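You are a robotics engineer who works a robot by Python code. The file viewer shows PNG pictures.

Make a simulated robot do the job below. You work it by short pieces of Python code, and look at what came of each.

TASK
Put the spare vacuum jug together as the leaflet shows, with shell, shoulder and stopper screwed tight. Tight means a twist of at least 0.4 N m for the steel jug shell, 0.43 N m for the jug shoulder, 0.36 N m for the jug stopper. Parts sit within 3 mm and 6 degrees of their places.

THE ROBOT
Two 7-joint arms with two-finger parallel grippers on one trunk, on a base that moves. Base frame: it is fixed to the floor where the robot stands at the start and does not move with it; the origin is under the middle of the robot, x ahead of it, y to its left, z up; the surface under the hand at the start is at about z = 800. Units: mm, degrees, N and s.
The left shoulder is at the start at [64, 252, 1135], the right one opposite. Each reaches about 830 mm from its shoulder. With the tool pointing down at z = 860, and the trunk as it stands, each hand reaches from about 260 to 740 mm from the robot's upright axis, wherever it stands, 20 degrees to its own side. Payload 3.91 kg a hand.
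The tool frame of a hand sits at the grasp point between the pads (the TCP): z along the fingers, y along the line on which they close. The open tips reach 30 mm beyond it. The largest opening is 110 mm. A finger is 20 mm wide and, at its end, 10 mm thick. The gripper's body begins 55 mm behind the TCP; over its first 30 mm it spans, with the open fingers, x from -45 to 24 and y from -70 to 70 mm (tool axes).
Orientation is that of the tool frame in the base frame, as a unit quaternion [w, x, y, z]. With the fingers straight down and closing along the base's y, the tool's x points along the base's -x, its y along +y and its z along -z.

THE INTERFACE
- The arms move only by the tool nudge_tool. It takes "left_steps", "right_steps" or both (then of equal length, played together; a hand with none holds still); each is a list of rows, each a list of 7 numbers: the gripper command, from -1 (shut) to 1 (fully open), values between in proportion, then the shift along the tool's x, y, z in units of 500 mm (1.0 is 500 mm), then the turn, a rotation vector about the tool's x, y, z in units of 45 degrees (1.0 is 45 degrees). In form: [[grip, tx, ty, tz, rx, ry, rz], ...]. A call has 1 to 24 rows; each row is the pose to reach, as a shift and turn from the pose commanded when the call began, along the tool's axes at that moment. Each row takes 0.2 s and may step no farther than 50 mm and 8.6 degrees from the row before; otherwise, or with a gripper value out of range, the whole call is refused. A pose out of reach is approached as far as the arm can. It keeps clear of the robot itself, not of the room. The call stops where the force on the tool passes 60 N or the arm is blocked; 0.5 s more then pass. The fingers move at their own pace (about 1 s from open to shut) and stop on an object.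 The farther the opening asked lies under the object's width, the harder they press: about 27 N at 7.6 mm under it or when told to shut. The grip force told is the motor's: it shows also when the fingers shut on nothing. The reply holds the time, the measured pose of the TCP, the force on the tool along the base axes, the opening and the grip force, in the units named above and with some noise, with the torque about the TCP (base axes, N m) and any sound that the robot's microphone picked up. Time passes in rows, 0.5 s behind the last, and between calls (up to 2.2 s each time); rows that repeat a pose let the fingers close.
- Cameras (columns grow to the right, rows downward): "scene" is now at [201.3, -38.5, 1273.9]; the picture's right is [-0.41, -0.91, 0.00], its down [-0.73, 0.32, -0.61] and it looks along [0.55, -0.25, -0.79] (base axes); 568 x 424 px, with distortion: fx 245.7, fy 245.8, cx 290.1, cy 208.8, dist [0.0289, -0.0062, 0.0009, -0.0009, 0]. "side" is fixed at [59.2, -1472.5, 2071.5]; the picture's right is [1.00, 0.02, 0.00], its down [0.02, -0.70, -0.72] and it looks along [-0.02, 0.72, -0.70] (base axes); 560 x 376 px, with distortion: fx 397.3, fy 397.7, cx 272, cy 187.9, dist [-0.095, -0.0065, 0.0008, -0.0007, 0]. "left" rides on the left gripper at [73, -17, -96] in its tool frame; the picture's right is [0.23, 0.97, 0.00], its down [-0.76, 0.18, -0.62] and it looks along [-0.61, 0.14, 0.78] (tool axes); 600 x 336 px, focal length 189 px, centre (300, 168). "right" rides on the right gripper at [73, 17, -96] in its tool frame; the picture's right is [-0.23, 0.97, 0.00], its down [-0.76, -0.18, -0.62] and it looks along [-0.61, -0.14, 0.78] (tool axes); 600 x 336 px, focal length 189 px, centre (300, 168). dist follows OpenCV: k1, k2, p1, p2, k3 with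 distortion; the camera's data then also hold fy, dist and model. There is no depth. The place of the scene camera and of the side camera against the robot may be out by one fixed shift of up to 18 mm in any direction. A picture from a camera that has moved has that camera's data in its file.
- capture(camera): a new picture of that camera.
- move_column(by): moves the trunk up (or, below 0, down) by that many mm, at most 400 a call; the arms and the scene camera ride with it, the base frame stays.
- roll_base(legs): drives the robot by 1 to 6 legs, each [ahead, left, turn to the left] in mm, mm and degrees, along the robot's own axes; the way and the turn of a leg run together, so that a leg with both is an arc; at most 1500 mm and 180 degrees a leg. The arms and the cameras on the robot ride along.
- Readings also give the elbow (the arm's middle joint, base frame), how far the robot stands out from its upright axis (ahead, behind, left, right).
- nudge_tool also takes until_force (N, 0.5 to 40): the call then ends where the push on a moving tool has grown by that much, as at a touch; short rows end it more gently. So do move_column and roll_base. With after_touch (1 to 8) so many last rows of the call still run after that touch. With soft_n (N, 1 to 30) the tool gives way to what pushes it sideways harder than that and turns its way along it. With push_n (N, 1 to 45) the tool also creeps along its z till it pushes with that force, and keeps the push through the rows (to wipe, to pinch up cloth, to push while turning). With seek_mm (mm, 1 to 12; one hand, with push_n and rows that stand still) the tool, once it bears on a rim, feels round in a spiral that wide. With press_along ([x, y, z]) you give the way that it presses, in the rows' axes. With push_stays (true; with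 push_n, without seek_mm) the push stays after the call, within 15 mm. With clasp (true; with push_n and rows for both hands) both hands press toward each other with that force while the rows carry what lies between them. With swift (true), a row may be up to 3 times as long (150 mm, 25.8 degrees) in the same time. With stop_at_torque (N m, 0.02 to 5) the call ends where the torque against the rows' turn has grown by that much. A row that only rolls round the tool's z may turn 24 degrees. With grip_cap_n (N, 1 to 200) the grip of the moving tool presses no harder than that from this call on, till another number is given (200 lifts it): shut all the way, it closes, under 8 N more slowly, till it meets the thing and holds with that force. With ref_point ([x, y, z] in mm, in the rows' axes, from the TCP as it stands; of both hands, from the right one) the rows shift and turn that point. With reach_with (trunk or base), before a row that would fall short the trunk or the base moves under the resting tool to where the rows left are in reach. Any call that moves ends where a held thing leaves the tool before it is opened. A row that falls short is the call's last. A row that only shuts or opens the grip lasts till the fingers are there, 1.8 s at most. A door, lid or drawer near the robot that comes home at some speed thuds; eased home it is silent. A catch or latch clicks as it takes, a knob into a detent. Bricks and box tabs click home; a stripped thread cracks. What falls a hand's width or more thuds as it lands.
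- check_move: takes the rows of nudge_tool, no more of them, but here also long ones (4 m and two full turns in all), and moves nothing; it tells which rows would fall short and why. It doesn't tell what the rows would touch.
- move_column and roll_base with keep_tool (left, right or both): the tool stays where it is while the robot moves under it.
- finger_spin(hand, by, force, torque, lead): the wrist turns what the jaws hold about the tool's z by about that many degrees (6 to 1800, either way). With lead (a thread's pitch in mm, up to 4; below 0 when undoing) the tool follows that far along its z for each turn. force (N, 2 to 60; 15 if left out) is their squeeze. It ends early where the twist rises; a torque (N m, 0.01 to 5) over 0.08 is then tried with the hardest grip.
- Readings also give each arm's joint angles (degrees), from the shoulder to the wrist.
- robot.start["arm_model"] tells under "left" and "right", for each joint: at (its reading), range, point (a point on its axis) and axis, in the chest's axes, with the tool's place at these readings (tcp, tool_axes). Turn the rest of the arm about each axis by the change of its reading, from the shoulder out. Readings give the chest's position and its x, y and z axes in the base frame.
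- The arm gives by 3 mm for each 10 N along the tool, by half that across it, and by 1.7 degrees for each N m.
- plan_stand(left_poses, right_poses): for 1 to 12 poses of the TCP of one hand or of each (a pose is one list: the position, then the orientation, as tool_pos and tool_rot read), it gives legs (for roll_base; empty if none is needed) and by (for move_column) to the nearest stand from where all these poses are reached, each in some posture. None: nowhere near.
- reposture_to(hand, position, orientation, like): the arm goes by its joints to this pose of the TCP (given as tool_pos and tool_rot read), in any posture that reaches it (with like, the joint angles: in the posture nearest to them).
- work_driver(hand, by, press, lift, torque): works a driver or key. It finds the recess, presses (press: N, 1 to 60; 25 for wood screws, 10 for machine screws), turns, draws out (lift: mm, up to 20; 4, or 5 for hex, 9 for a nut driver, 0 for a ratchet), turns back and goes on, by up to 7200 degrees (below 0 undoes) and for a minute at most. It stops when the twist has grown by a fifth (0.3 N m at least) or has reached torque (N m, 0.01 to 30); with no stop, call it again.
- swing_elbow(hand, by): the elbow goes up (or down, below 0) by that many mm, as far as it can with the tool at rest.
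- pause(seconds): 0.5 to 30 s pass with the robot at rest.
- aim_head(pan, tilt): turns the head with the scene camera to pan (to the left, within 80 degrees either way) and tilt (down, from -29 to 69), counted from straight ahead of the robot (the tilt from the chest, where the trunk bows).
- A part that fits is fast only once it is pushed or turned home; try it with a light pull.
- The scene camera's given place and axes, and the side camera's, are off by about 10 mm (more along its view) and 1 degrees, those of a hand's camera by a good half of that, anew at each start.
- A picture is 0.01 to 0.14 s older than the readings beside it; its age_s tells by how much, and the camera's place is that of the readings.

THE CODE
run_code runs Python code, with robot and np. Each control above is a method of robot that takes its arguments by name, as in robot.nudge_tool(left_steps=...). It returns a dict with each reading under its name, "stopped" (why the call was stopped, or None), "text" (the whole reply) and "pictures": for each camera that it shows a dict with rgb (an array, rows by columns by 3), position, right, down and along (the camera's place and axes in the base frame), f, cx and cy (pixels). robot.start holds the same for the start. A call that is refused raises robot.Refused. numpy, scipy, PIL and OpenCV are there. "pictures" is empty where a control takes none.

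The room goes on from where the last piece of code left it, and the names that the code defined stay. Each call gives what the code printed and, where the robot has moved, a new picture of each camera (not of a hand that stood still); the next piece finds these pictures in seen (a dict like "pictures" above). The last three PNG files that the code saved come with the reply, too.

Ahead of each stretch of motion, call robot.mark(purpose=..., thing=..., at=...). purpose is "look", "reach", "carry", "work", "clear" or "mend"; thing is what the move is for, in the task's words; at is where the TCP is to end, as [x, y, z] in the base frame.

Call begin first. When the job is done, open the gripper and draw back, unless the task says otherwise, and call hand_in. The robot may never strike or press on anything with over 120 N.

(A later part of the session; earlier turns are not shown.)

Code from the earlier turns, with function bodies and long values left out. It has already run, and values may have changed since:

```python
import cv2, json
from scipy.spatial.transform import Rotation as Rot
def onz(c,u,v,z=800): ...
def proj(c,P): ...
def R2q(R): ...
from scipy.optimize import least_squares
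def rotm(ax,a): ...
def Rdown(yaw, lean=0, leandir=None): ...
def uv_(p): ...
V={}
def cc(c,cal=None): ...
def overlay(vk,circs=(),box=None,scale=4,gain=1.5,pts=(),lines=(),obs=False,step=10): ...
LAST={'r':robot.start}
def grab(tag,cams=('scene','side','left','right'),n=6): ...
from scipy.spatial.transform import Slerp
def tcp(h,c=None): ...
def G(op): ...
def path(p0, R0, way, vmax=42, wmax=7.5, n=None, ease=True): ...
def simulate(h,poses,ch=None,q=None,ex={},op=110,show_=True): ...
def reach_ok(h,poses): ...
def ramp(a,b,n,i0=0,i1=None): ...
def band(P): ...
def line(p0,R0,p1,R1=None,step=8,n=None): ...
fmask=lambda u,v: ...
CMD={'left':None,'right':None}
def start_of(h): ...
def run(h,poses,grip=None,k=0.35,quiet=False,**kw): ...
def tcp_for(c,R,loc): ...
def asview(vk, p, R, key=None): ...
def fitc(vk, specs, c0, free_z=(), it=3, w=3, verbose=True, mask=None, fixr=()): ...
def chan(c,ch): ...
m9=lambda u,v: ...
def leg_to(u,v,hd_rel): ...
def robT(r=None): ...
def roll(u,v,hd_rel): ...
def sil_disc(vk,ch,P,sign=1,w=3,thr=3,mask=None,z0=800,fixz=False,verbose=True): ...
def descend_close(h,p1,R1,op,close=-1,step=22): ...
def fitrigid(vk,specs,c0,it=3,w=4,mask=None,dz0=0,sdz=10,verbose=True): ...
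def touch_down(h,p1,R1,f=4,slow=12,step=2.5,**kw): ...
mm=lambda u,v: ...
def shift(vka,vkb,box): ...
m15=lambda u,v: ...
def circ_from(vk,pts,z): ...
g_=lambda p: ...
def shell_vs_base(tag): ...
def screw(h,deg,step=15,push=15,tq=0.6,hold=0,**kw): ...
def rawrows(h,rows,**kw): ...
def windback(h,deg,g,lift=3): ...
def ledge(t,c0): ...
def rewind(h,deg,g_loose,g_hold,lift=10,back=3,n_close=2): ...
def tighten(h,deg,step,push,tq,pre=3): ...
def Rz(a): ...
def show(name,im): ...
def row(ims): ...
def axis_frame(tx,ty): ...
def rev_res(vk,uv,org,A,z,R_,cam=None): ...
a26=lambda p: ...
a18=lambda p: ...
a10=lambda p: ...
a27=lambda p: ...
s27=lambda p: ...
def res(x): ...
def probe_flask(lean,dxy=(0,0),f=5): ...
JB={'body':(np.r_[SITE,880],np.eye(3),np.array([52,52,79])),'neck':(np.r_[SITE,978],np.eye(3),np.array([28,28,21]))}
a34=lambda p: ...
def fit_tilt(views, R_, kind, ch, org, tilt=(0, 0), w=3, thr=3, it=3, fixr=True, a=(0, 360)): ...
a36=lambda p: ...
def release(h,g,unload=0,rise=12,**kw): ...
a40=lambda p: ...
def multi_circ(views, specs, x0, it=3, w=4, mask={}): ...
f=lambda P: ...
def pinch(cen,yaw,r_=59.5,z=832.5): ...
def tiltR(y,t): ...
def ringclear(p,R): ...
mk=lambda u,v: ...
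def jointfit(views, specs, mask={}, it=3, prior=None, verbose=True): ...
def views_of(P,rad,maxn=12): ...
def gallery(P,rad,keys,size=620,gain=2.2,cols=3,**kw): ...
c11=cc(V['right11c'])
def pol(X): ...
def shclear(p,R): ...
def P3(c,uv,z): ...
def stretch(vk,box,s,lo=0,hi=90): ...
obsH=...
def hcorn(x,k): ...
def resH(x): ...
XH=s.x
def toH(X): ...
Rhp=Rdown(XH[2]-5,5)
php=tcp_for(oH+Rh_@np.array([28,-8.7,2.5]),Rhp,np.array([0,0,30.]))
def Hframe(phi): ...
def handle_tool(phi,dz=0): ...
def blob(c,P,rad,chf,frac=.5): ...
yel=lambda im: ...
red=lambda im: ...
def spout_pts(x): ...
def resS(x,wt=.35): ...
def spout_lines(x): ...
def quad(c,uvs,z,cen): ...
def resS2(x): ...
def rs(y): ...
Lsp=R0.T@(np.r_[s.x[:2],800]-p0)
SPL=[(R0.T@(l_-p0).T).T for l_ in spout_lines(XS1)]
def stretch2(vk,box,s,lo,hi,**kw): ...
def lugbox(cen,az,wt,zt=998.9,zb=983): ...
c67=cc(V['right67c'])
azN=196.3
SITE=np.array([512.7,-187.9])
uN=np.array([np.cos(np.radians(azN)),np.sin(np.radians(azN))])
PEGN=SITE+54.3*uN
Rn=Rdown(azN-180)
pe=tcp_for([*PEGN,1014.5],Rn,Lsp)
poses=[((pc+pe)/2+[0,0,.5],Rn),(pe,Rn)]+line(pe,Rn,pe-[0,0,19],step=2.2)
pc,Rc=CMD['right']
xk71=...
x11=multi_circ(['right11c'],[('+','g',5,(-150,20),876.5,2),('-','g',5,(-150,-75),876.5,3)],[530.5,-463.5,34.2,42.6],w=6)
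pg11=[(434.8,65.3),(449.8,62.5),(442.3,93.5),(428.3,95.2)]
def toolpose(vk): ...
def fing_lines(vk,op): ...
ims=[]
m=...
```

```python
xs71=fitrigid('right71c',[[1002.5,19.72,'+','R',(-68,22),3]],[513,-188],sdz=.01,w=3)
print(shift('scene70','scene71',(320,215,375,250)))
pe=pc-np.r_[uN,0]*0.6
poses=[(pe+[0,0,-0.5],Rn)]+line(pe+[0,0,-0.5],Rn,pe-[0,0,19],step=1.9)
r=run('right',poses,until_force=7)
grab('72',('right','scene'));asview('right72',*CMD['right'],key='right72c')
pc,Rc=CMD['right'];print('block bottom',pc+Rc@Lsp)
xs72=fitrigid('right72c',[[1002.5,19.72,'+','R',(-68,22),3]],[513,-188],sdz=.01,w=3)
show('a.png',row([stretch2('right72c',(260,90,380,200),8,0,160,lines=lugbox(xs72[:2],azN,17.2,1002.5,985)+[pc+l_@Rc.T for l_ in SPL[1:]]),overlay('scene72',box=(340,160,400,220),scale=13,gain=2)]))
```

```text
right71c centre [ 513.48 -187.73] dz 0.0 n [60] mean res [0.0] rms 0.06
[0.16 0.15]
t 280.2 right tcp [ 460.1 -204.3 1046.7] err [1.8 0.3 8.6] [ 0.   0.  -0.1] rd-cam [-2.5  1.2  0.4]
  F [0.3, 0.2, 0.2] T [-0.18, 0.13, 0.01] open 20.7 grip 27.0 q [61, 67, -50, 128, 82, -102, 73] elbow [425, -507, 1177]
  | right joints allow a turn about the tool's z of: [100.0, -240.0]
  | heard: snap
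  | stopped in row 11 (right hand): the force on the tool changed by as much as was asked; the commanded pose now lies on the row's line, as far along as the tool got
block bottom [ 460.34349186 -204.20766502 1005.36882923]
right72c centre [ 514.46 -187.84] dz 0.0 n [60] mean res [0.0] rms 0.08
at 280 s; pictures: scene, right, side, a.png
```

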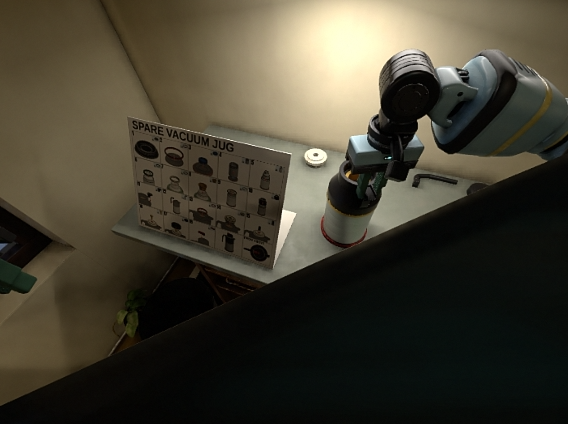

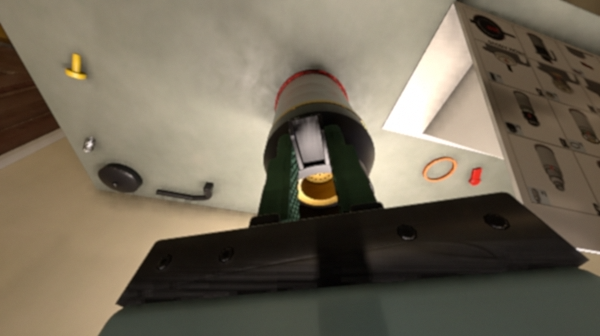

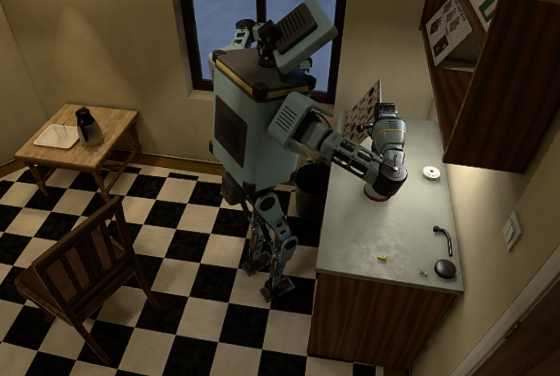

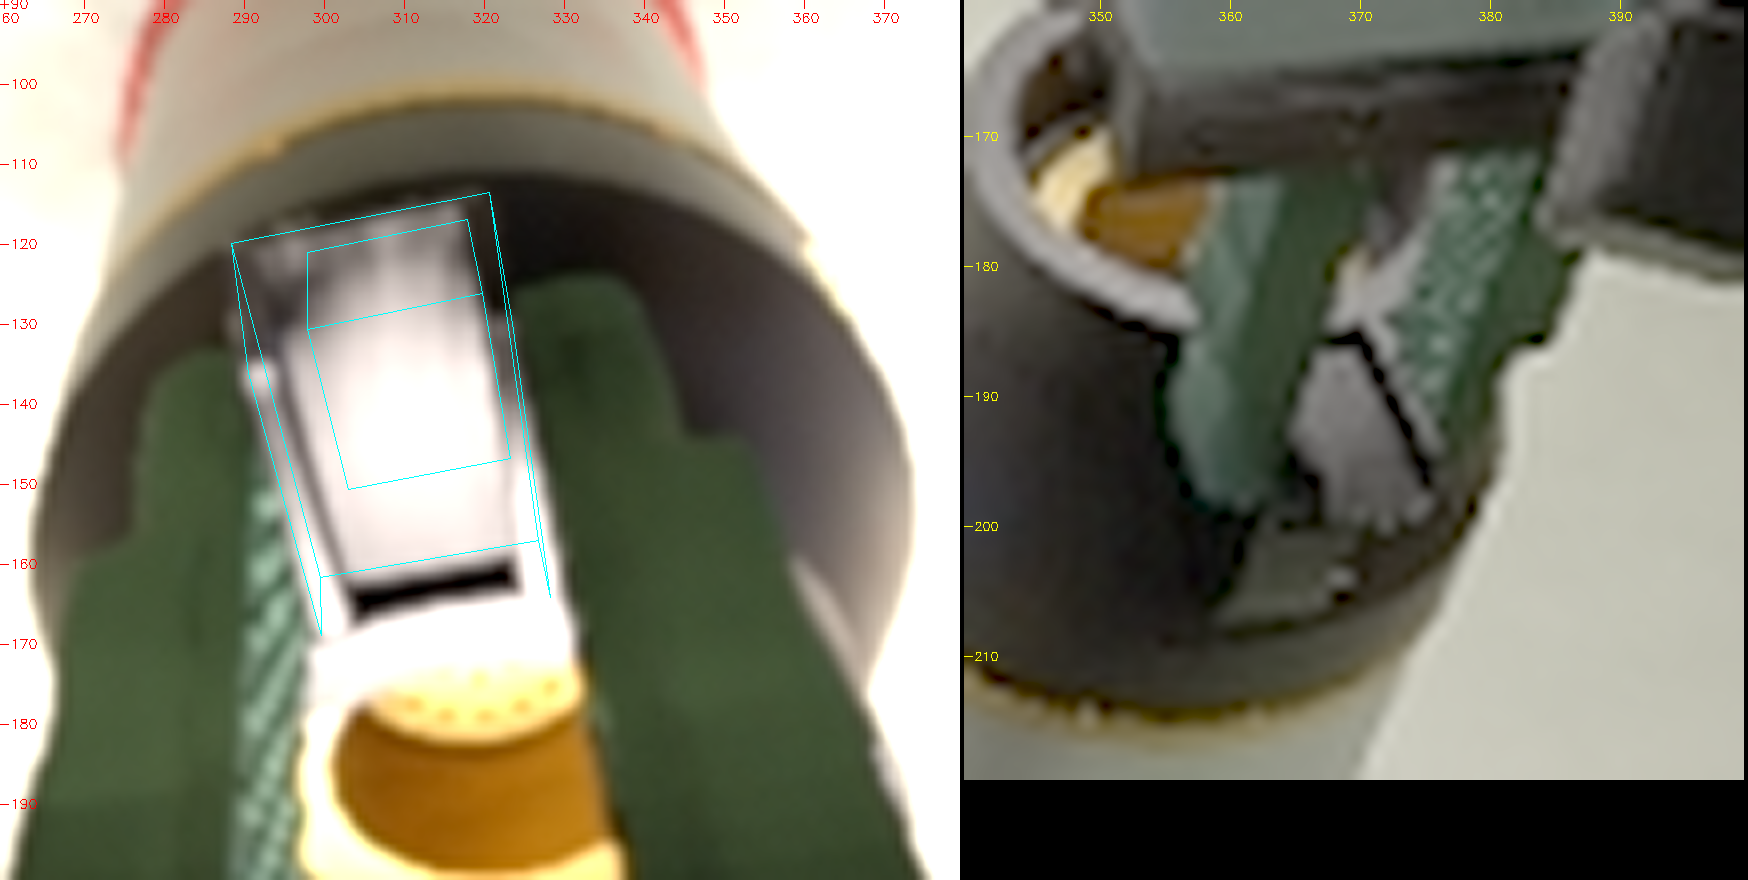

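```python
robot.mark(purpose='work',thing='spout pressed home and tried with a light pull',at=[float(x) for x in pc])
r=run('right',line(pc,Rc,pc-[0,0,6.5],n=4),until_force=12)
pc,Rc=CMD['right'];print(pc)
r=run('right',line(pc,Rc,pc+[0,0,3.0],n=4)+[(pc+[0,0,3.0],Rc)],until_force=2.2)
print(CMD['right'][0])
```

```text
t 281.7 right tcp [ 460.3 -204.2 1046.7] err [2.  0.4 6.5] [ 0.   0.1 -0.1] rd-cam [-2.4  1.2  0.5]
  F [-1.8, -0.1, 0.0] T [-0.1, 0.13, -0.03] open 20.7 grip 26.9 q [61, 67, -50, 128, 82, -102, 73] elbow [425, -507, 1177]
  | right joints allow a turn about the tool's z of: [100.0, -240.0]
  | stopped in row 4 (right hand): the force on the tool changed by as much as was asked; the commanded pose now lies on the row's line, as far along as the tool got
[ 458.28437188 -204.56567237 1046.70037954]
t 282.9 right tcp [ 460.4 -204.3 1046.7] err [ 2.1  0.2 -3. ] [ 0.   0.1 -0.1] rd-cam [-2.5  1.2  0.5]
  F [-0.7, 0.2, -1.1] T [-0.1, 0.12, 0.01] open 20.7 grip 27.4 q [61, 67, -50, 128, 82, -102, 73] elbow [425, -507, 1177]
  | right joints allow a turn about the tool's z of: [100.0, -240.0]
  | stopped in row 3 (right hand): the force on the tool changed by as much as was asked; the commanded pose now lies on the row's line, as far along as the tool got
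[ 458.28437188 -204.56567237 1046.73787954]
at 283 s; pictures: scene, side
```

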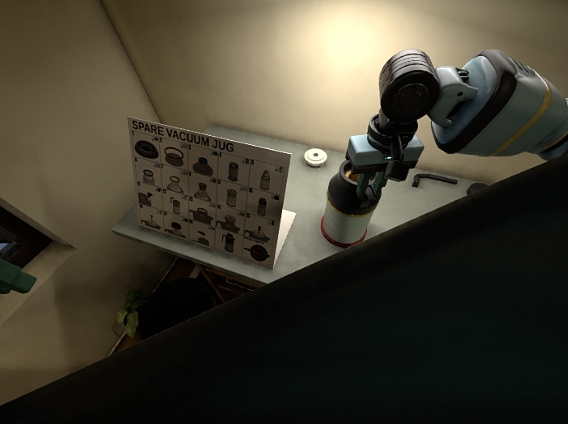

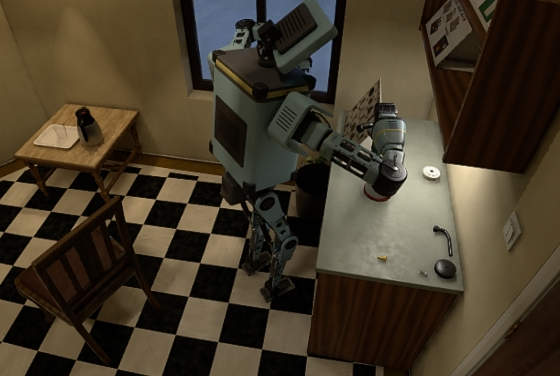

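```python
pc,Rc=CMD['right']
robot.mark(purpose='clear',thing='spout',at=[float(pc[0]),float(pc[1]),float(pc[2]+16)])
release('right',G(31),unload=0,rise=16)
grab('73',('right','scene'));asview('right73',*CMD['right'],key='right73c')
p0,R0=CMD['right'];ph=php+[0,0,30]
JB['neck']=(np.array([513.5,-187.8,1000.]),np.eye(3),np.array([40,40,31]));JB['body']=(np.array([513.5,-187.8,885.]),np.eye(3),np.array([55,55,85]))
way=[(p0+[2,-8,14],Rdown(15)),(np.array([520,-290,1066.]),Rdown(8)),(np.array([680,-395,965.]),Rdown(-8,4)),(ph,Rhp)]
poses=path(p0,R0,way)
simulate('right',poses,ex=JB,op=31)
robot.mark(purpose='reach',thing='handle',at=[float(x) for x in php])
if reach_ok('right',poses):
    run('right',poses,ramp(G(31),G(26),len(poses),3,9))
    grab('74',('right',));asview('right74',*CMD['right'],key='right74c')
    def hbox(x): return [np.array([hcorn(x,k) for k in l_]) for l_ in ('ABCFA','FGDC','AEG')]
    show('a.png',row([overlay('right74c',box=(250,75,345,180),scale=9,gain=2.2,lines=hbox(XH)),stretch('right74c',(250,75,345,180),9,10,100)]))
    show('b.png',row([overlay('right73c',box=(260,90,380,200),scale=8,gain=2),overlay('scene73',box=(330,150,400,220),scale=12,gain=2)]))
```

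```text
t 284.4 tcp [ 459.1 -203.4 1061.3] yaw 16.2 tilt [-0.1  0. ] F [-0.6, 0.5, 1.1] T [0.0, 0.02, 0.01] open 31.1 grip 0.0 None
rows 13 end q [ 55.  59. -52.  48.  72. -71.  32.] elbow [ 428. -474. 1136.] {'leaflet': (121, 0), 'cabinet': (37, 4), 'wall': (24, 12), 'counter': (32, 12), 'body': (69, 2), 'neck': (11, 1)}
t 287.5 right tcp [ 735.6 -413.8  864.3] err [1.  2.2 1.9] [-0.1 -0.2  0.3] rd-cam [-1.7 -0.6 -0.7]
  F [-0.2, -0.3, 0.7] T [0.01, 0.03, 0.04] open 26.0 grip 0.1 q [55, 59, -52, 49, 72, -72, 32] elbow [430, -478, 1138]
  | right joints allow a turn about the tool's z of: [140.0, -200.0]
at 288 s; pictures: scene, right, side, a.png, b.png
```

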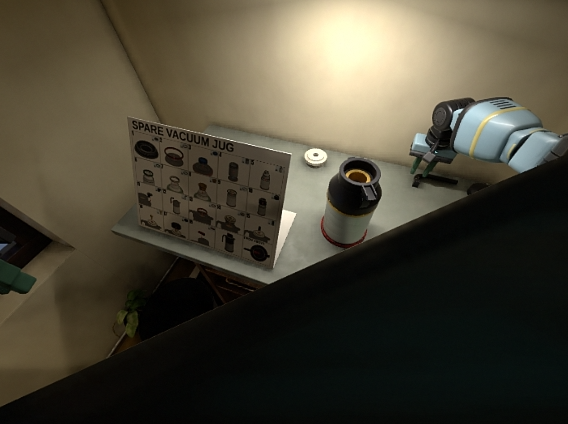

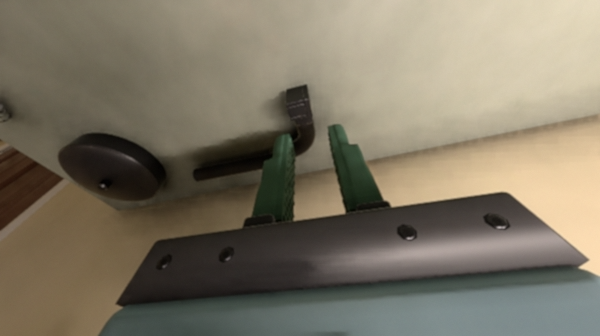

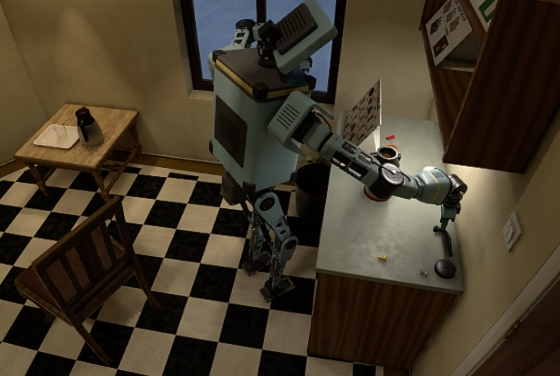

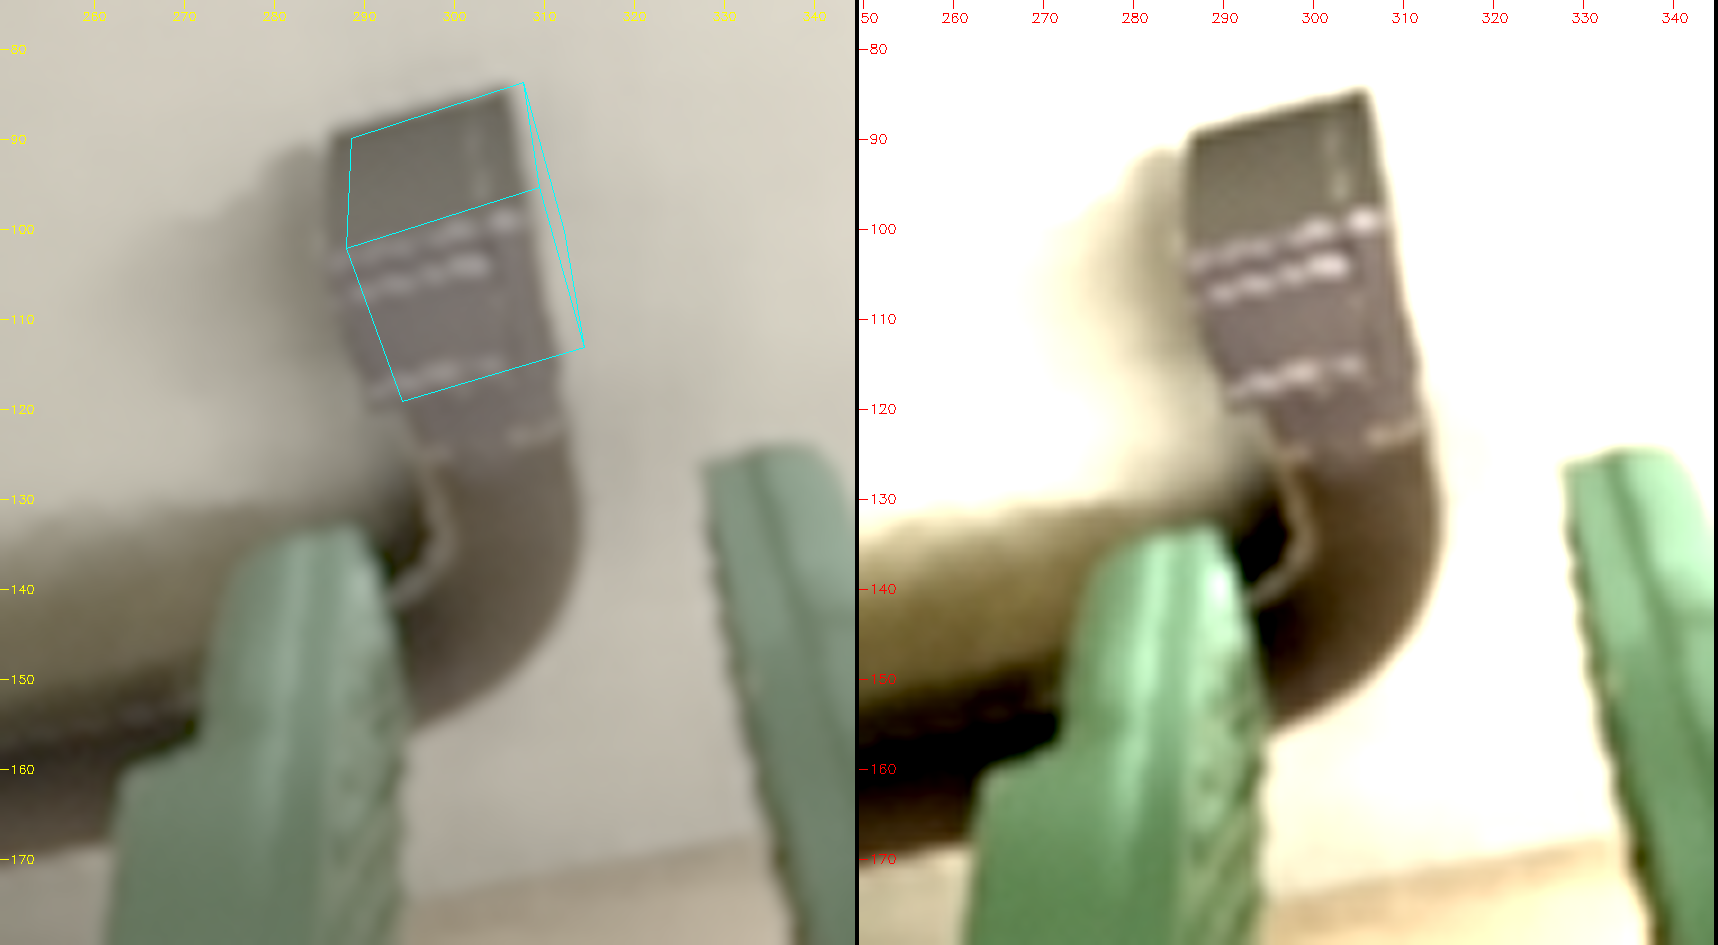

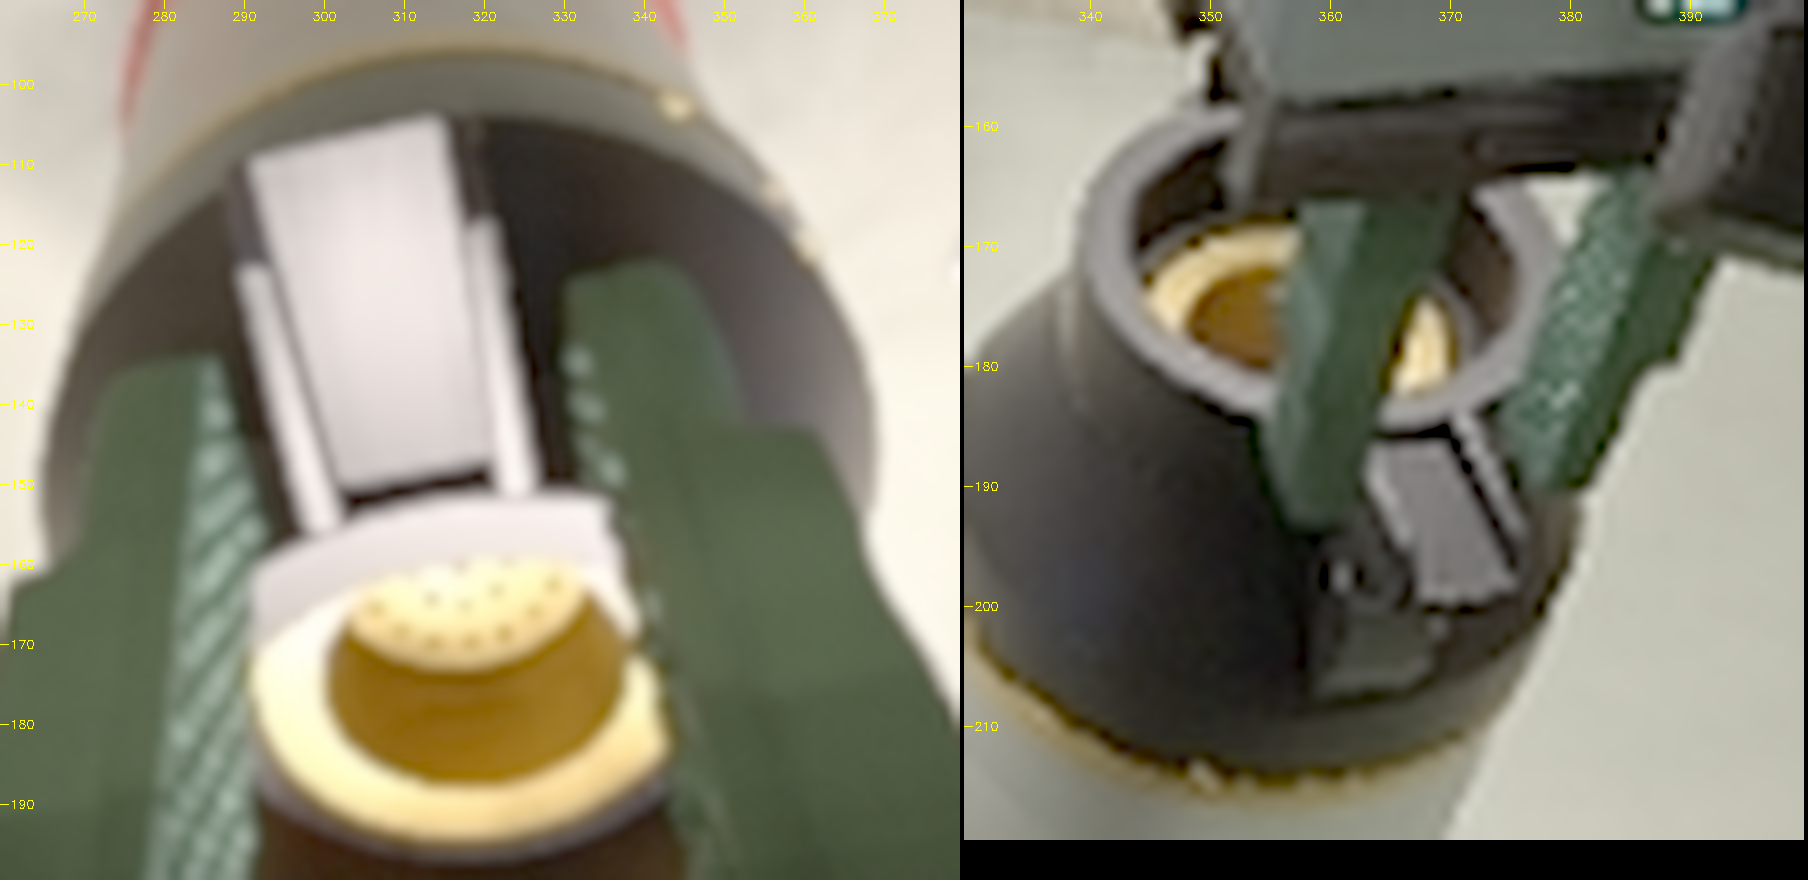

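```python
obsH['right74c']={'A':(306.2,84.1),'B':(286.2,89.0),'C':(285.4,103.0),'D':(290.5,119.6)}
def resH2(x):
    r_=resH(x);r_[-15:]*=np.repeat([.8,.8,.8,.5,30],3);return r_
s=least_squares(resH2,np.r_[XH[:6],np.zeros(15)]);print(s.x[:6].round(2),s.x[6:].reshape(-1,3).round(1),np.sqrt(np.mean(s.fun**2)).round(2));XH=s.x
Rh_=Rz(XH[2]);oH=np.r_[XH[:2],800.]
def hview(vk,n_,off=np.zeros(3),s=9):
    a_=np.arange(-8,70,1/s);d_=np.arange(-12,60,1/s);A,D=np.meshgrid(a_,d_)
    P=oH+off+A.reshape(-1,1)*Rh_[:,0]-D.reshape(-1,1)*Rh_[:,1]+[0,0,n_];c=cc(V[vk]);uv=proj(c,P).astype(np.float32)
    im=cv2.remap(c['rgb'],uv[:,0].reshape(A.shape),uv[:,1].reshape(A.shape),cv2.INTER_CUBIC);im=(255*(im/255.)**(1/2.0)).astype(np.uint8).copy()
    for a in range(0,70,10): cv2.line(im,(int((a+8)*s),0),(int((a+8)*s),im.shape[0]),(255,255,0),1);cv2.putText(im,str(a),(int((a+8)*s)+2,14),0,.5,(255,0,0),1)
    for d in range(-10,60,10): cv2.line(im,(0,int((d+12)*s)),(im.shape[1],int((d+12)*s)),(255,255,0),1);cv2.putText(im,str(d),(2,int((d+12)*s)-2),0,.5,(255,0,0),1)
    return im
show('a.png',row([hview('right74c',10),hview('right45c',10,XH[9:12])]))
```

```text
[ 710.18 -405.49   -8.64   13.46   15.32   21.79] [[ 1.8  0.8 -1.2]
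 [ 1.2  1.5 -0.2]
 [ 0.9  2.  -2.2]
 [-1.  -0.2 -2.3]
 [-0.  -0.   0. ]] 0.6
at 288 s; pictures: a.png
```

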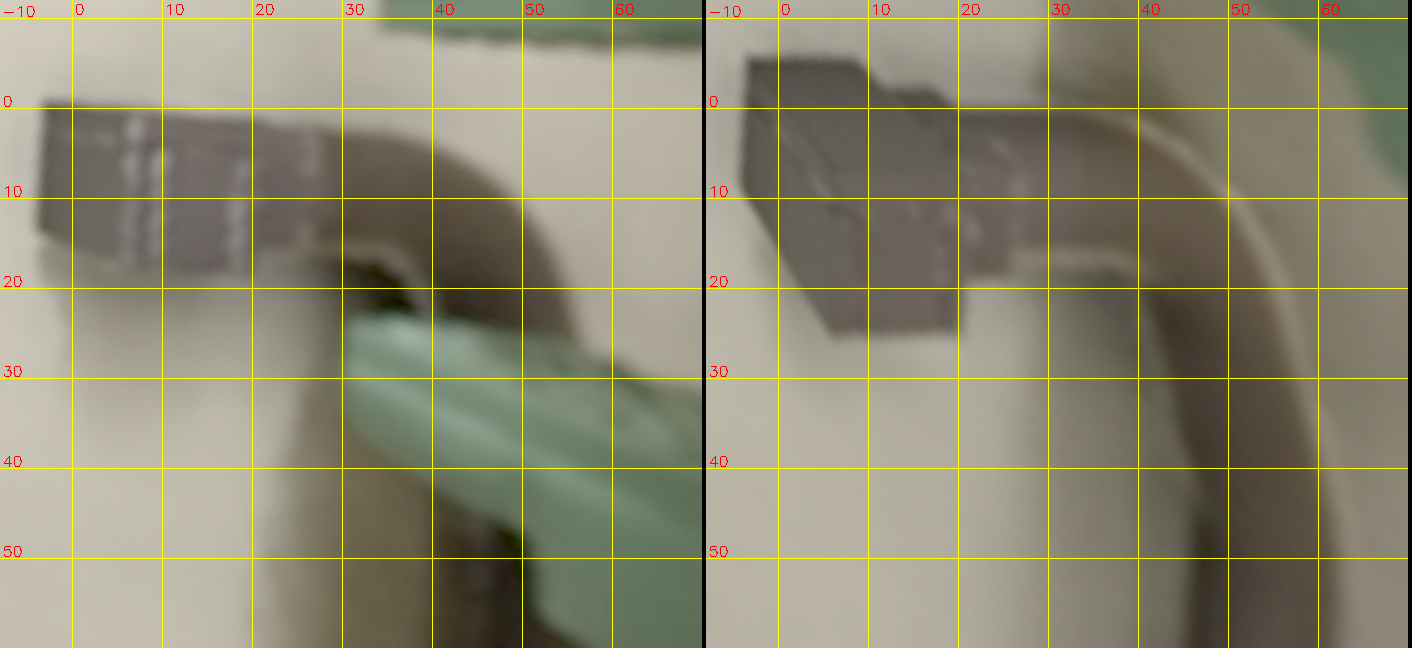

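```python
Rhp=Rdown(XH[2]-21,4);gp=oH+Rh_@np.array([33.55,-11.0,10.5])
php=tcp_for(gp,Rhp,np.array([0,0,22.3]));print(php,uv_(php))
p0,R0=CMD['right']
def realhand(p,R):
    pts=[(x,y,z) for x in(-24,24) for y in(-70,70) for z in(-55,-110)]+[(-46,y,z) for y in(-25,25) for z in(-55,-110)]
    return p+np.array(pts,float)@R.T
pm=np.r_[php[:2],php[2]+21]
poses=[((p0+pm)/2,Rdown(XH[2]-13,4.5)),(pm,Rhp)]+line(pm,Rhp,php+[0,0,3],n=2)+[(php,Rhp)]
simulate('right',poses,op=24);print('hand to wall',551-max(uv_(P)[0] for P in realhand(php,Rhp)))
robot.mark(purpose='reach',thing='handle',at=[float(x) for x in php])
r=run('right',poses+[poses[-1]]*2,[G(25)]*(len(poses)+1)+[-1],k=.4)
grab('75',('right',));asview('right75',*CMD['right'],key='right75c')
show('a.png',row([overlay('right75c',box=(245,70,345,180),scale=9,gain=2.2,lines=hbox(XH)),stretch('right75c',(245,70,345,180),9,10,100)]))
```

```text
[ 740.34283598 -420.63425896  832.74567832] [490.7457914  274.56672432]
rows 5 end q [ 57.  53. -51.  36.  71. -70.  42.] elbow [ 438. -442. 1122.] {'leaflet': (325, 4), 'cabinet': (160, 0), 'wall': (-1, 4), 'counter': (2, 4)}
hand to wall 12.417699595216959
t 289.4 right tcp [ 738.8 -421.5  833.9] err [-1.5 -0.9  1.1] [ 0.1 -0.2 -0.2] rd-cam [0.9 0.4 0.1]
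  F [0.3, 0.0, -0.1] T [0.01, 0.03, -0.01] open 16.4 grip 27.1 q [56, 53, -50, 36, 70, -70, 42] elbow [437, -442, 1122]
  | right joints allow a turn about the tool's z of: [130.0, -210.0]
at 289 s; pictures: scene, right, side, a.png
```

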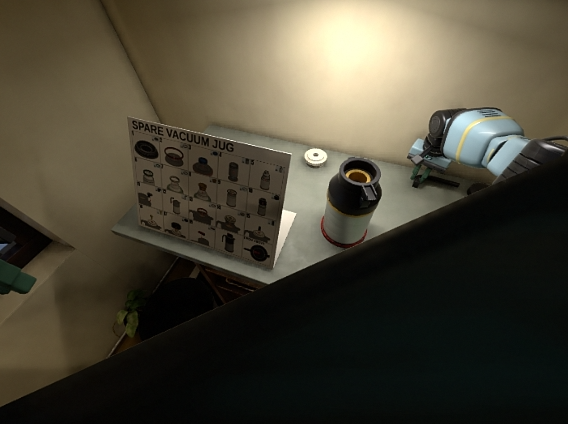

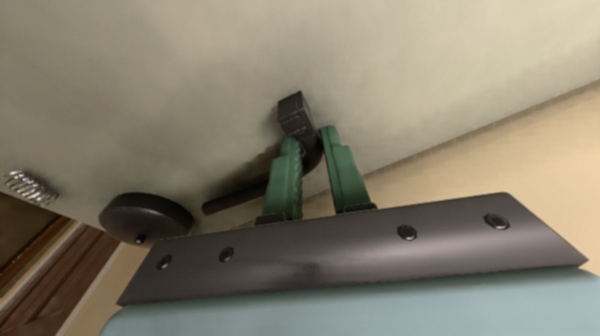

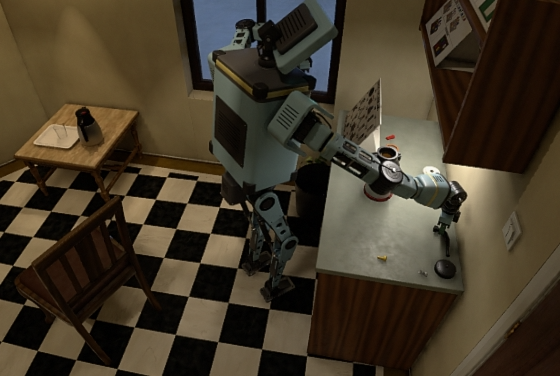

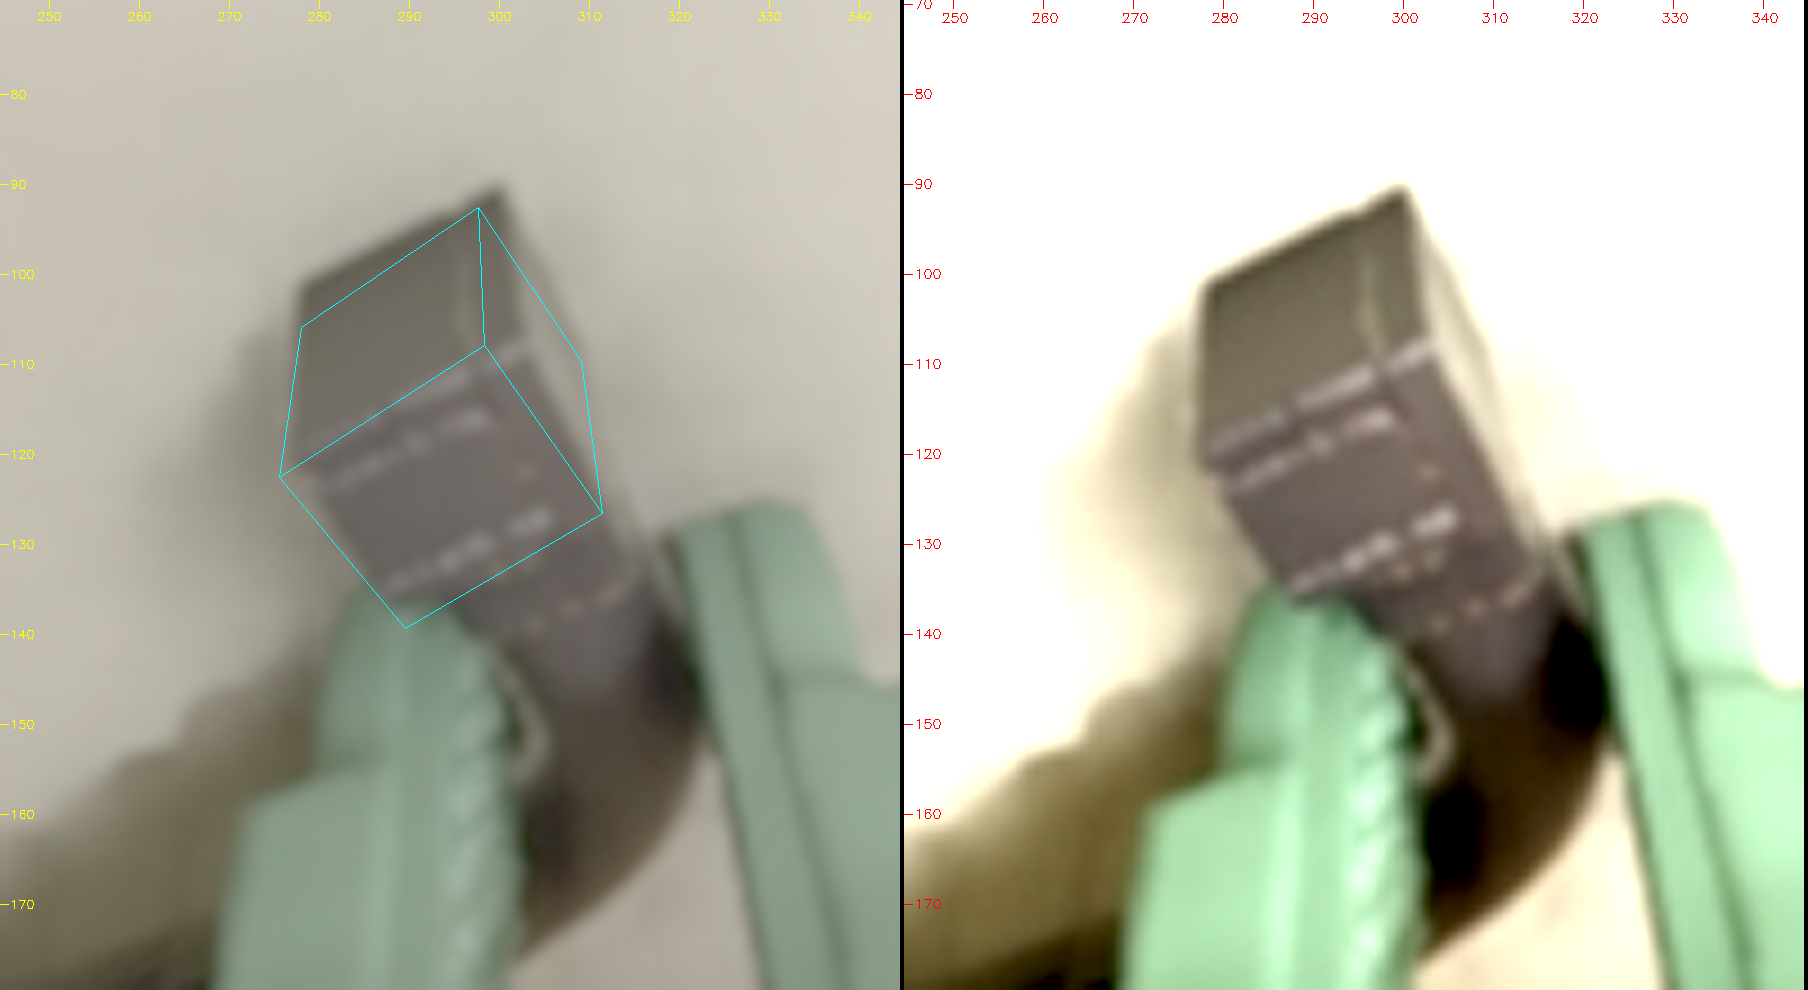

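```python
show('a.png',row([stretch('right74c',(185,150,235,190),14,10,130),stretch('right75c',(192,180,242,220),14,10,130)]))
c74=cc(V['right74c']);c75=cc(V['right75c'])
def bar_axis(c,u0,u1,v0,v1,z):
    im=c['rgb'].astype(float).mean(-1);P=[]
    for u in range(u0,u1,3):
        col=im[v0:v1,u-1:u+2].mean(1);i=np.argmin(col);g=np.gradient(col)
        j=i+np.argmax(g[i:i+14]);y=g[j-1:j+2];jj=j+.5*(y[0]-y[2])/(y[0]-2*y[1]+y[2]);P.append(onz(c,u,v0+jj,z))
    return np.array(P)
P74=bar_axis(c74,200,255,160,190,812);P75=bar_axis(c75,208,258,188,225,812)
for P in (P74,P75):
    m=P.mean(0);d=np.linalg.svd(P-m)[2][0];d*=-np.sign(d[1]);print(m.round(1),np.degrees(np.arctan2(d[1],d[0])).round(2),np.std((P-m)@np.cross(d,[0,0,1])).round(2))
```

```text
[ 751.7 -510.9  812. ] -102.53 0.13
[ 741.6 -516.5  812. ] -106.26 0.12
at 289 s; pictures: a.png
```

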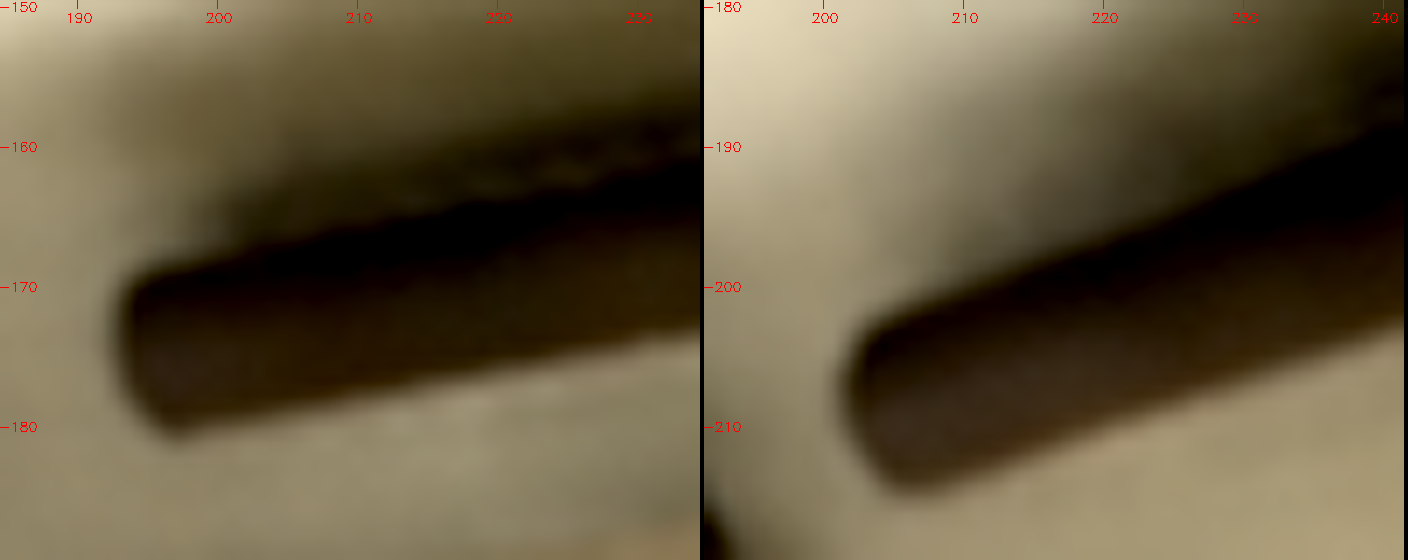

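```python
def hpose(x): # x: block centre xyz, yaw, tilt about d (outward end down), roll about a
    R=Rz(x[3])@rotm([0,1,0],np.radians(x[4]))@rotm([1,0,0],np.radians(x[5]));return np.array(x[:3]),np.c_[R[:,0],-R[:,1],R[:,2]]
CN={'A':(-1,-1,-1),'B':(-1,1,-1),'C':(-1,1,1),'D':(1,1,1),'E':(1,-1,-1),'F':(-1,-1,1),'G':(1,-1,1),'H':(1,1,-1)}
def hpt(x,dims,k):
    o,F=hpose(x);return o+F@(np.array(CN[k])*dims[:3]/2 if k in CN else np.array([dims[3],dims[4],0]))
obsH['right74c']['Z']=(196.5,174.7);obsH['right44c']['Z']=(128.5,162.0);obsH['right58c']['Z']=(77.5,120.5);obsH['right74c']['F']=(307.6,97.5)
ob75={'A':(300.3,89.8),'B':(278.0,100.7),'C':(277.0,120.3),'F':(303.2,106.8),'Z':(205.3,208.3)}
def res6(x):
    out=[];dims=x[12:17]
    for i,(vk,ob) in enumerate(obsH.items()):
        c=cc(V[vk]);off=x[17+3*i:20+3*i]
        for k,uv in ob.items(): out+=list((proj(c,(hpt(x[:6],dims,k)+off)[None])[0]-uv)*(.4 if k=='Z' else 1))
    for k,uv in ob75.items(): out+=list((proj(c75,hpt(x[6:12],dims,k)[None])[0]-uv)*(.6 if k=='Z' else 1))
    out+=[(hpt(x[:6],dims,'H')[2]-800)*2,(hpt(x[:6],dims,'E')[2]-800)*.7,(hpt(x[:6],dims,'Z')[2]-806.6)*2,(hpt(x[6:12],dims,'H')[2]-800)*.7,(hpt(x[6:12],dims,'Z')[2]-806.6)*.5]
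    return np.r_[out,x[17:]*np.repeat([.3,.3,.3,.2,1.],3)]
x0=np.r_[716,-414,811,-8.6,5,0,716,-412,811,-13,5,0,13.5,15.3,20.6,43,125,np.zeros(15)]
s=least_squares(res6,x0);X6=s.x;print(X6[:6].round(2),X6[6:12].round(2),X6[12:17].round(2),X6[17:].reshape(-1,3).round(1),np.sqrt(np.mean(s.fun**2)).round(2))
cov=np.linalg.inv(s.jac.T@s.jac)*.4**2;print('sd',np.sqrt(np.diag(cov))[:17].round(2))
def hlines(o,F,dims):
    g=lambda k:o+F@(np.array(CN[k])*dims[:3]/2)
    return [np.array([g(k) for k in l_]) for l_ in ('ABCFA','EHDGE','AE','BH','CD','FG')]+[np.array([o+F@[a_-6.75,d_-7.65,0] for a_,d_ in ((13,8),(30,9.3),(37,10.7),(43.1,14.8),(48.2,25),(55,47),(dims[3]+6.75,dims[4]+7.65))])]
show('a.png',row([stretch2('right75c',(195,75,335,220),7,10,130,lines=hlines(*hpose(X6[6:12]),X6[12:17])),stretch2('right74c',(190,70,325,190),7,10,130,lines=hlines(*hpose(X6[:6]),X6[12:17]))]))
```

```text
[ 7.1600e+02 -4.1382e+02  8.1097e+02 -1.1250e+01  4.2300e+00  3.0000e-01] [ 7.1474e+02 -4.1242e+02  8.1130e+02 -1.6260e+01  5.2100e+00 -1.2000e-01] [ 13.44  15.64  21.13  50.58 121.43] [[ 1.6  0.6 -1.1]
 [ 1.   1.3 -0.2]
 [ 0.5  2.6 -1.5]
 [-1.1 -0.3 -2.9]
 [-0.2 -0.4 -0.1]] 0.26
sd [0.39 0.38 0.2  0.43 0.32 0.18 0.21 0.22 0.52 0.5  0.6  0.38 0.14 0.13
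 0.18 1.07 0.78]
at 289 s; pictures: a.png
```

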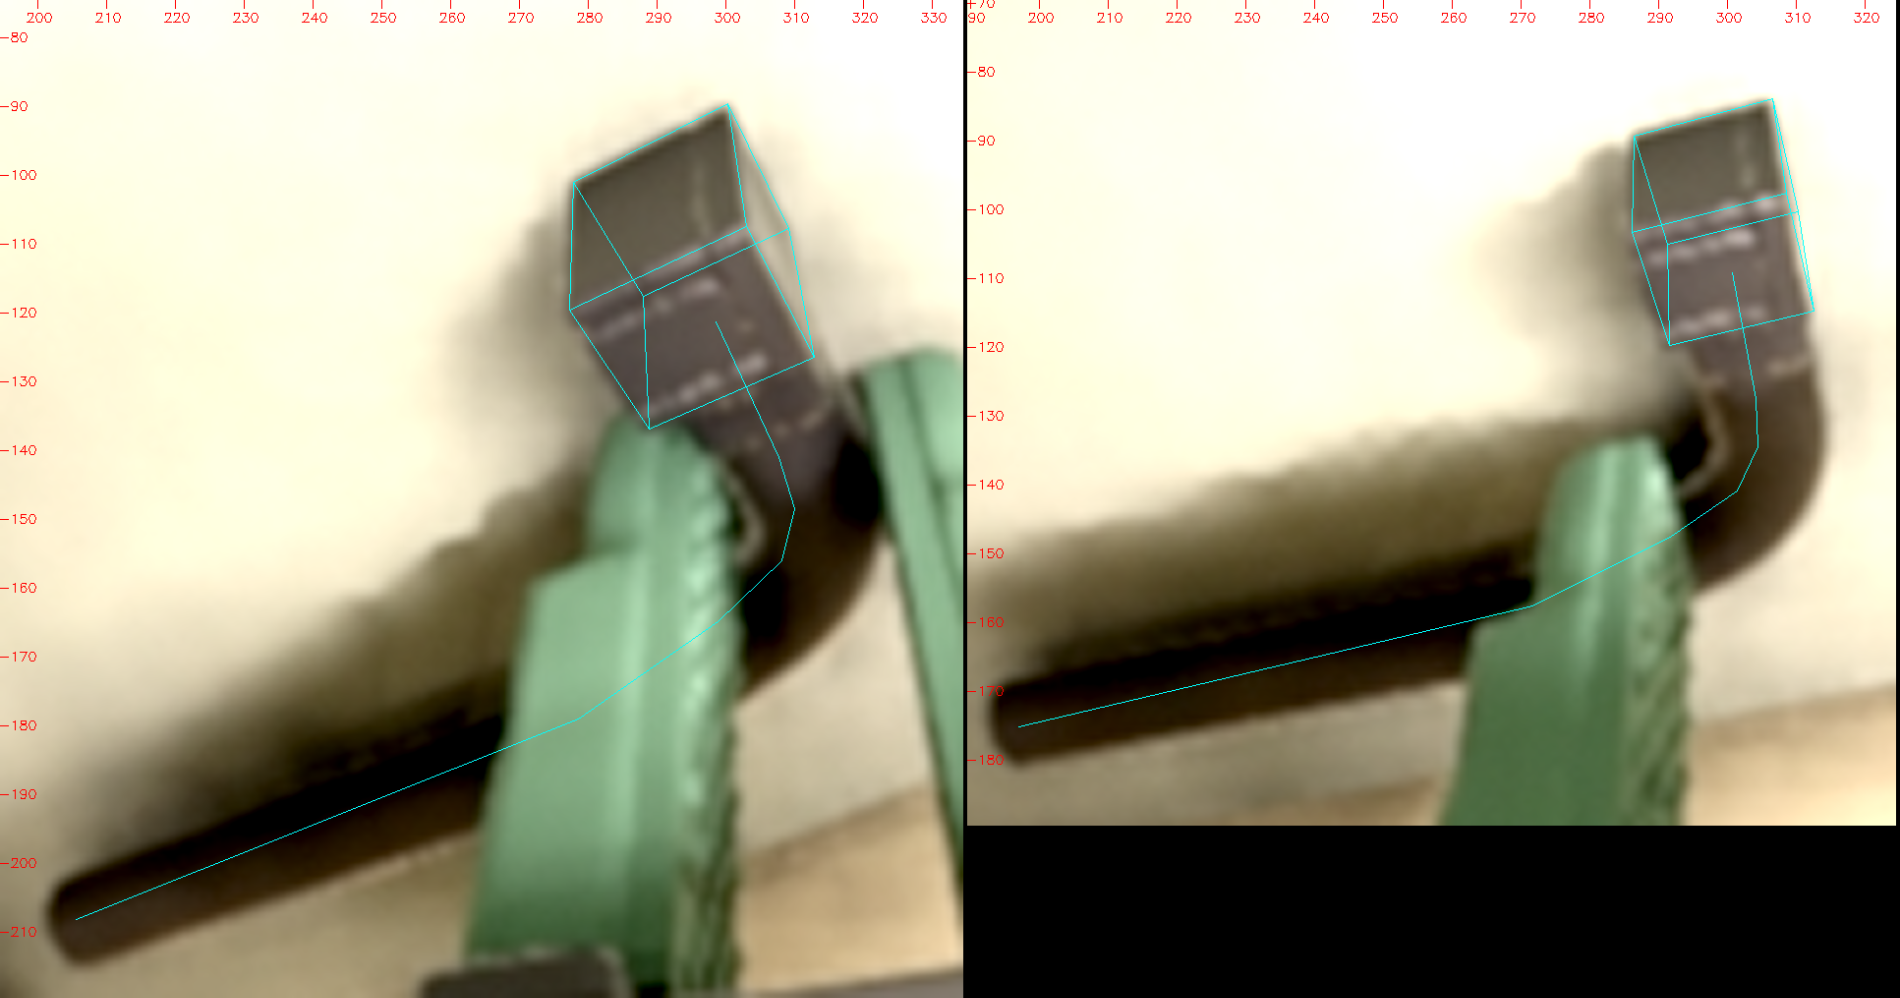

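```python
p0,R0=CMD['right'];o,F=hpose(X6[6:12]);LHo=R0.T@(o-p0);LHF=R0.T@F;DH=X6[12:17]
op=16.4
for sg in (-1,1):
    P=np.array([[x,sg*(op/2+t),z] for x in(-10,10) for t in(0,10) for z in(30,8)]);Q=(P-LHo)@LHF;print(sg,Q.round(1).tolist())
xs73=fitrigid('right73c',[[1002.5,19.72,'+','R',(-80,100),3]],[513.5,-187.8],sdz=.01,w=3)
c73=cc(V['right73c']);A_=(onz(c73,287.6,109.8,1023.5)+onz(c73,319.3,103.8,1023.5))/2;B_=(onz(c73,297.3,157,1031)+onz(c73,326.8,151,1031))/2
print(A_.round(1),B_.round(1),np.degrees(np.arctan2(*(A_-B_)[1::-1])),np.degrees(np.arctan2(*((A_+B_)[:2]/2-xs73[:2])[::-1])))
SITE=np.array([513.9,-187.5]);azW=17.0;uW=np.array([np.cos(np.radians(azW)),np.sin(np.radians(azW))]);PEGW=SITE+55.2*uW
def htool(xy,zb,az=azW):
    F=Hframe(az);R=F@LHF.T;return np.r_[xy,zb+DH[1]/2]-R@LHo,R
pe,Re=htool(PEGW+1.5*uW,1026.);print(pe,Re.round(2))
sl=Slerp([0,1],Rot.from_matrix([R0,Re]));Rm=lambda t:sl(t).as_matrix()
way=[(p0+[-12,4,40],Rm(.03)),(np.array([690,-375,975.]),Rm(.35)),(np.array([640,-270,1050.]),Rm(.78)),(pe+np.r_[uW*14,14]+[4,-12,0],Rm(.97)),(pe,Re)]
poses=path(p0,R0,way,wmax=7.8)
q=simulate('right',poses,ex=JB,op=16)
def handle_clear(p,R):
    P=p+(np.array([LHo+LHF@[a_,d_,0] for a_,d_ in ((-6,0),(0,7),(20,1),(38,8),(48,40),(50,80),(50.6,121.4))]))@R.T
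    rr=np.linalg.norm(P[:,:2]-SITE,axis=1)
    return round(min(np.min(np.hypot(np.maximum(rr-r_,0),np.maximum(P[:,2]-z_,0))) for r_,z_ in ((44,1031),(64,1005)))),round(P[:,2].min()-800),round(551-max(uv_(x)[0] for x in P))
print([handle_clear(*x) for x in poses]);print(reach_ok('right',poses))
```

```text
-1 [[36.8, 12.0, -4.1], [33.3, 11.7, 17.7], [34.4, 21.7, -4.3], [31.0, 21.4, 17.4], [17.6, 7.3, -7.2], [14.1, 7.0, 14.5], [15.2, 17.1, -7.4], [11.8, 16.8, 14.3]]
1 [[40.6, -4.0, -3.7], [37.1, -4.3, 18.1], [42.9, -13.7, -3.4], [39.4, -14.0, 18.3], [21.4, -8.6, -6.8], [17.9, -8.9, 14.9], [23.7, -18.3, -6.6], [20.2, -18.6, 15.2]]
right73c centre [ 513.59 -187.48] dz -0.0 n [60] mean res [-0.01] rms 0.11
[ 436.5 -209.9 1023.5] [ 469.9 -201.  1031. ] -165.046557633181 -163.3910380268654
[ 598.426636   -186.95056777 1032.52795491] [[-0.96  0.23 -0.14]
 [-0.13  0.04  0.99]
 [ 0.23  0.97 -0.01]]
rows 15 end q [ 21.  60. -18.  82. 155. -62.   5.] elbow [ 364. -531. 1090.] {'leaflet': (143, 14), 'cabinet': (85, 7), 'wall': (6, 0), 'counter': (25, 0), 'body': (5, 14), 'neck': (24, 14)}
[(227, 26, 50), (214, 50, 61), (201, 63, 71), (185, 75, 81), (169, 84, 90), (152, 91, 101), (134, 100, 112), (114, 110, 124), (96, 119, 137), (80, 125, 152), (65, 127, 167), (48, 126, 184), (34, 125, 202), (19, 121, 221), (7, 112, 232)]
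True
at 289 s; pictures: scene, side
```

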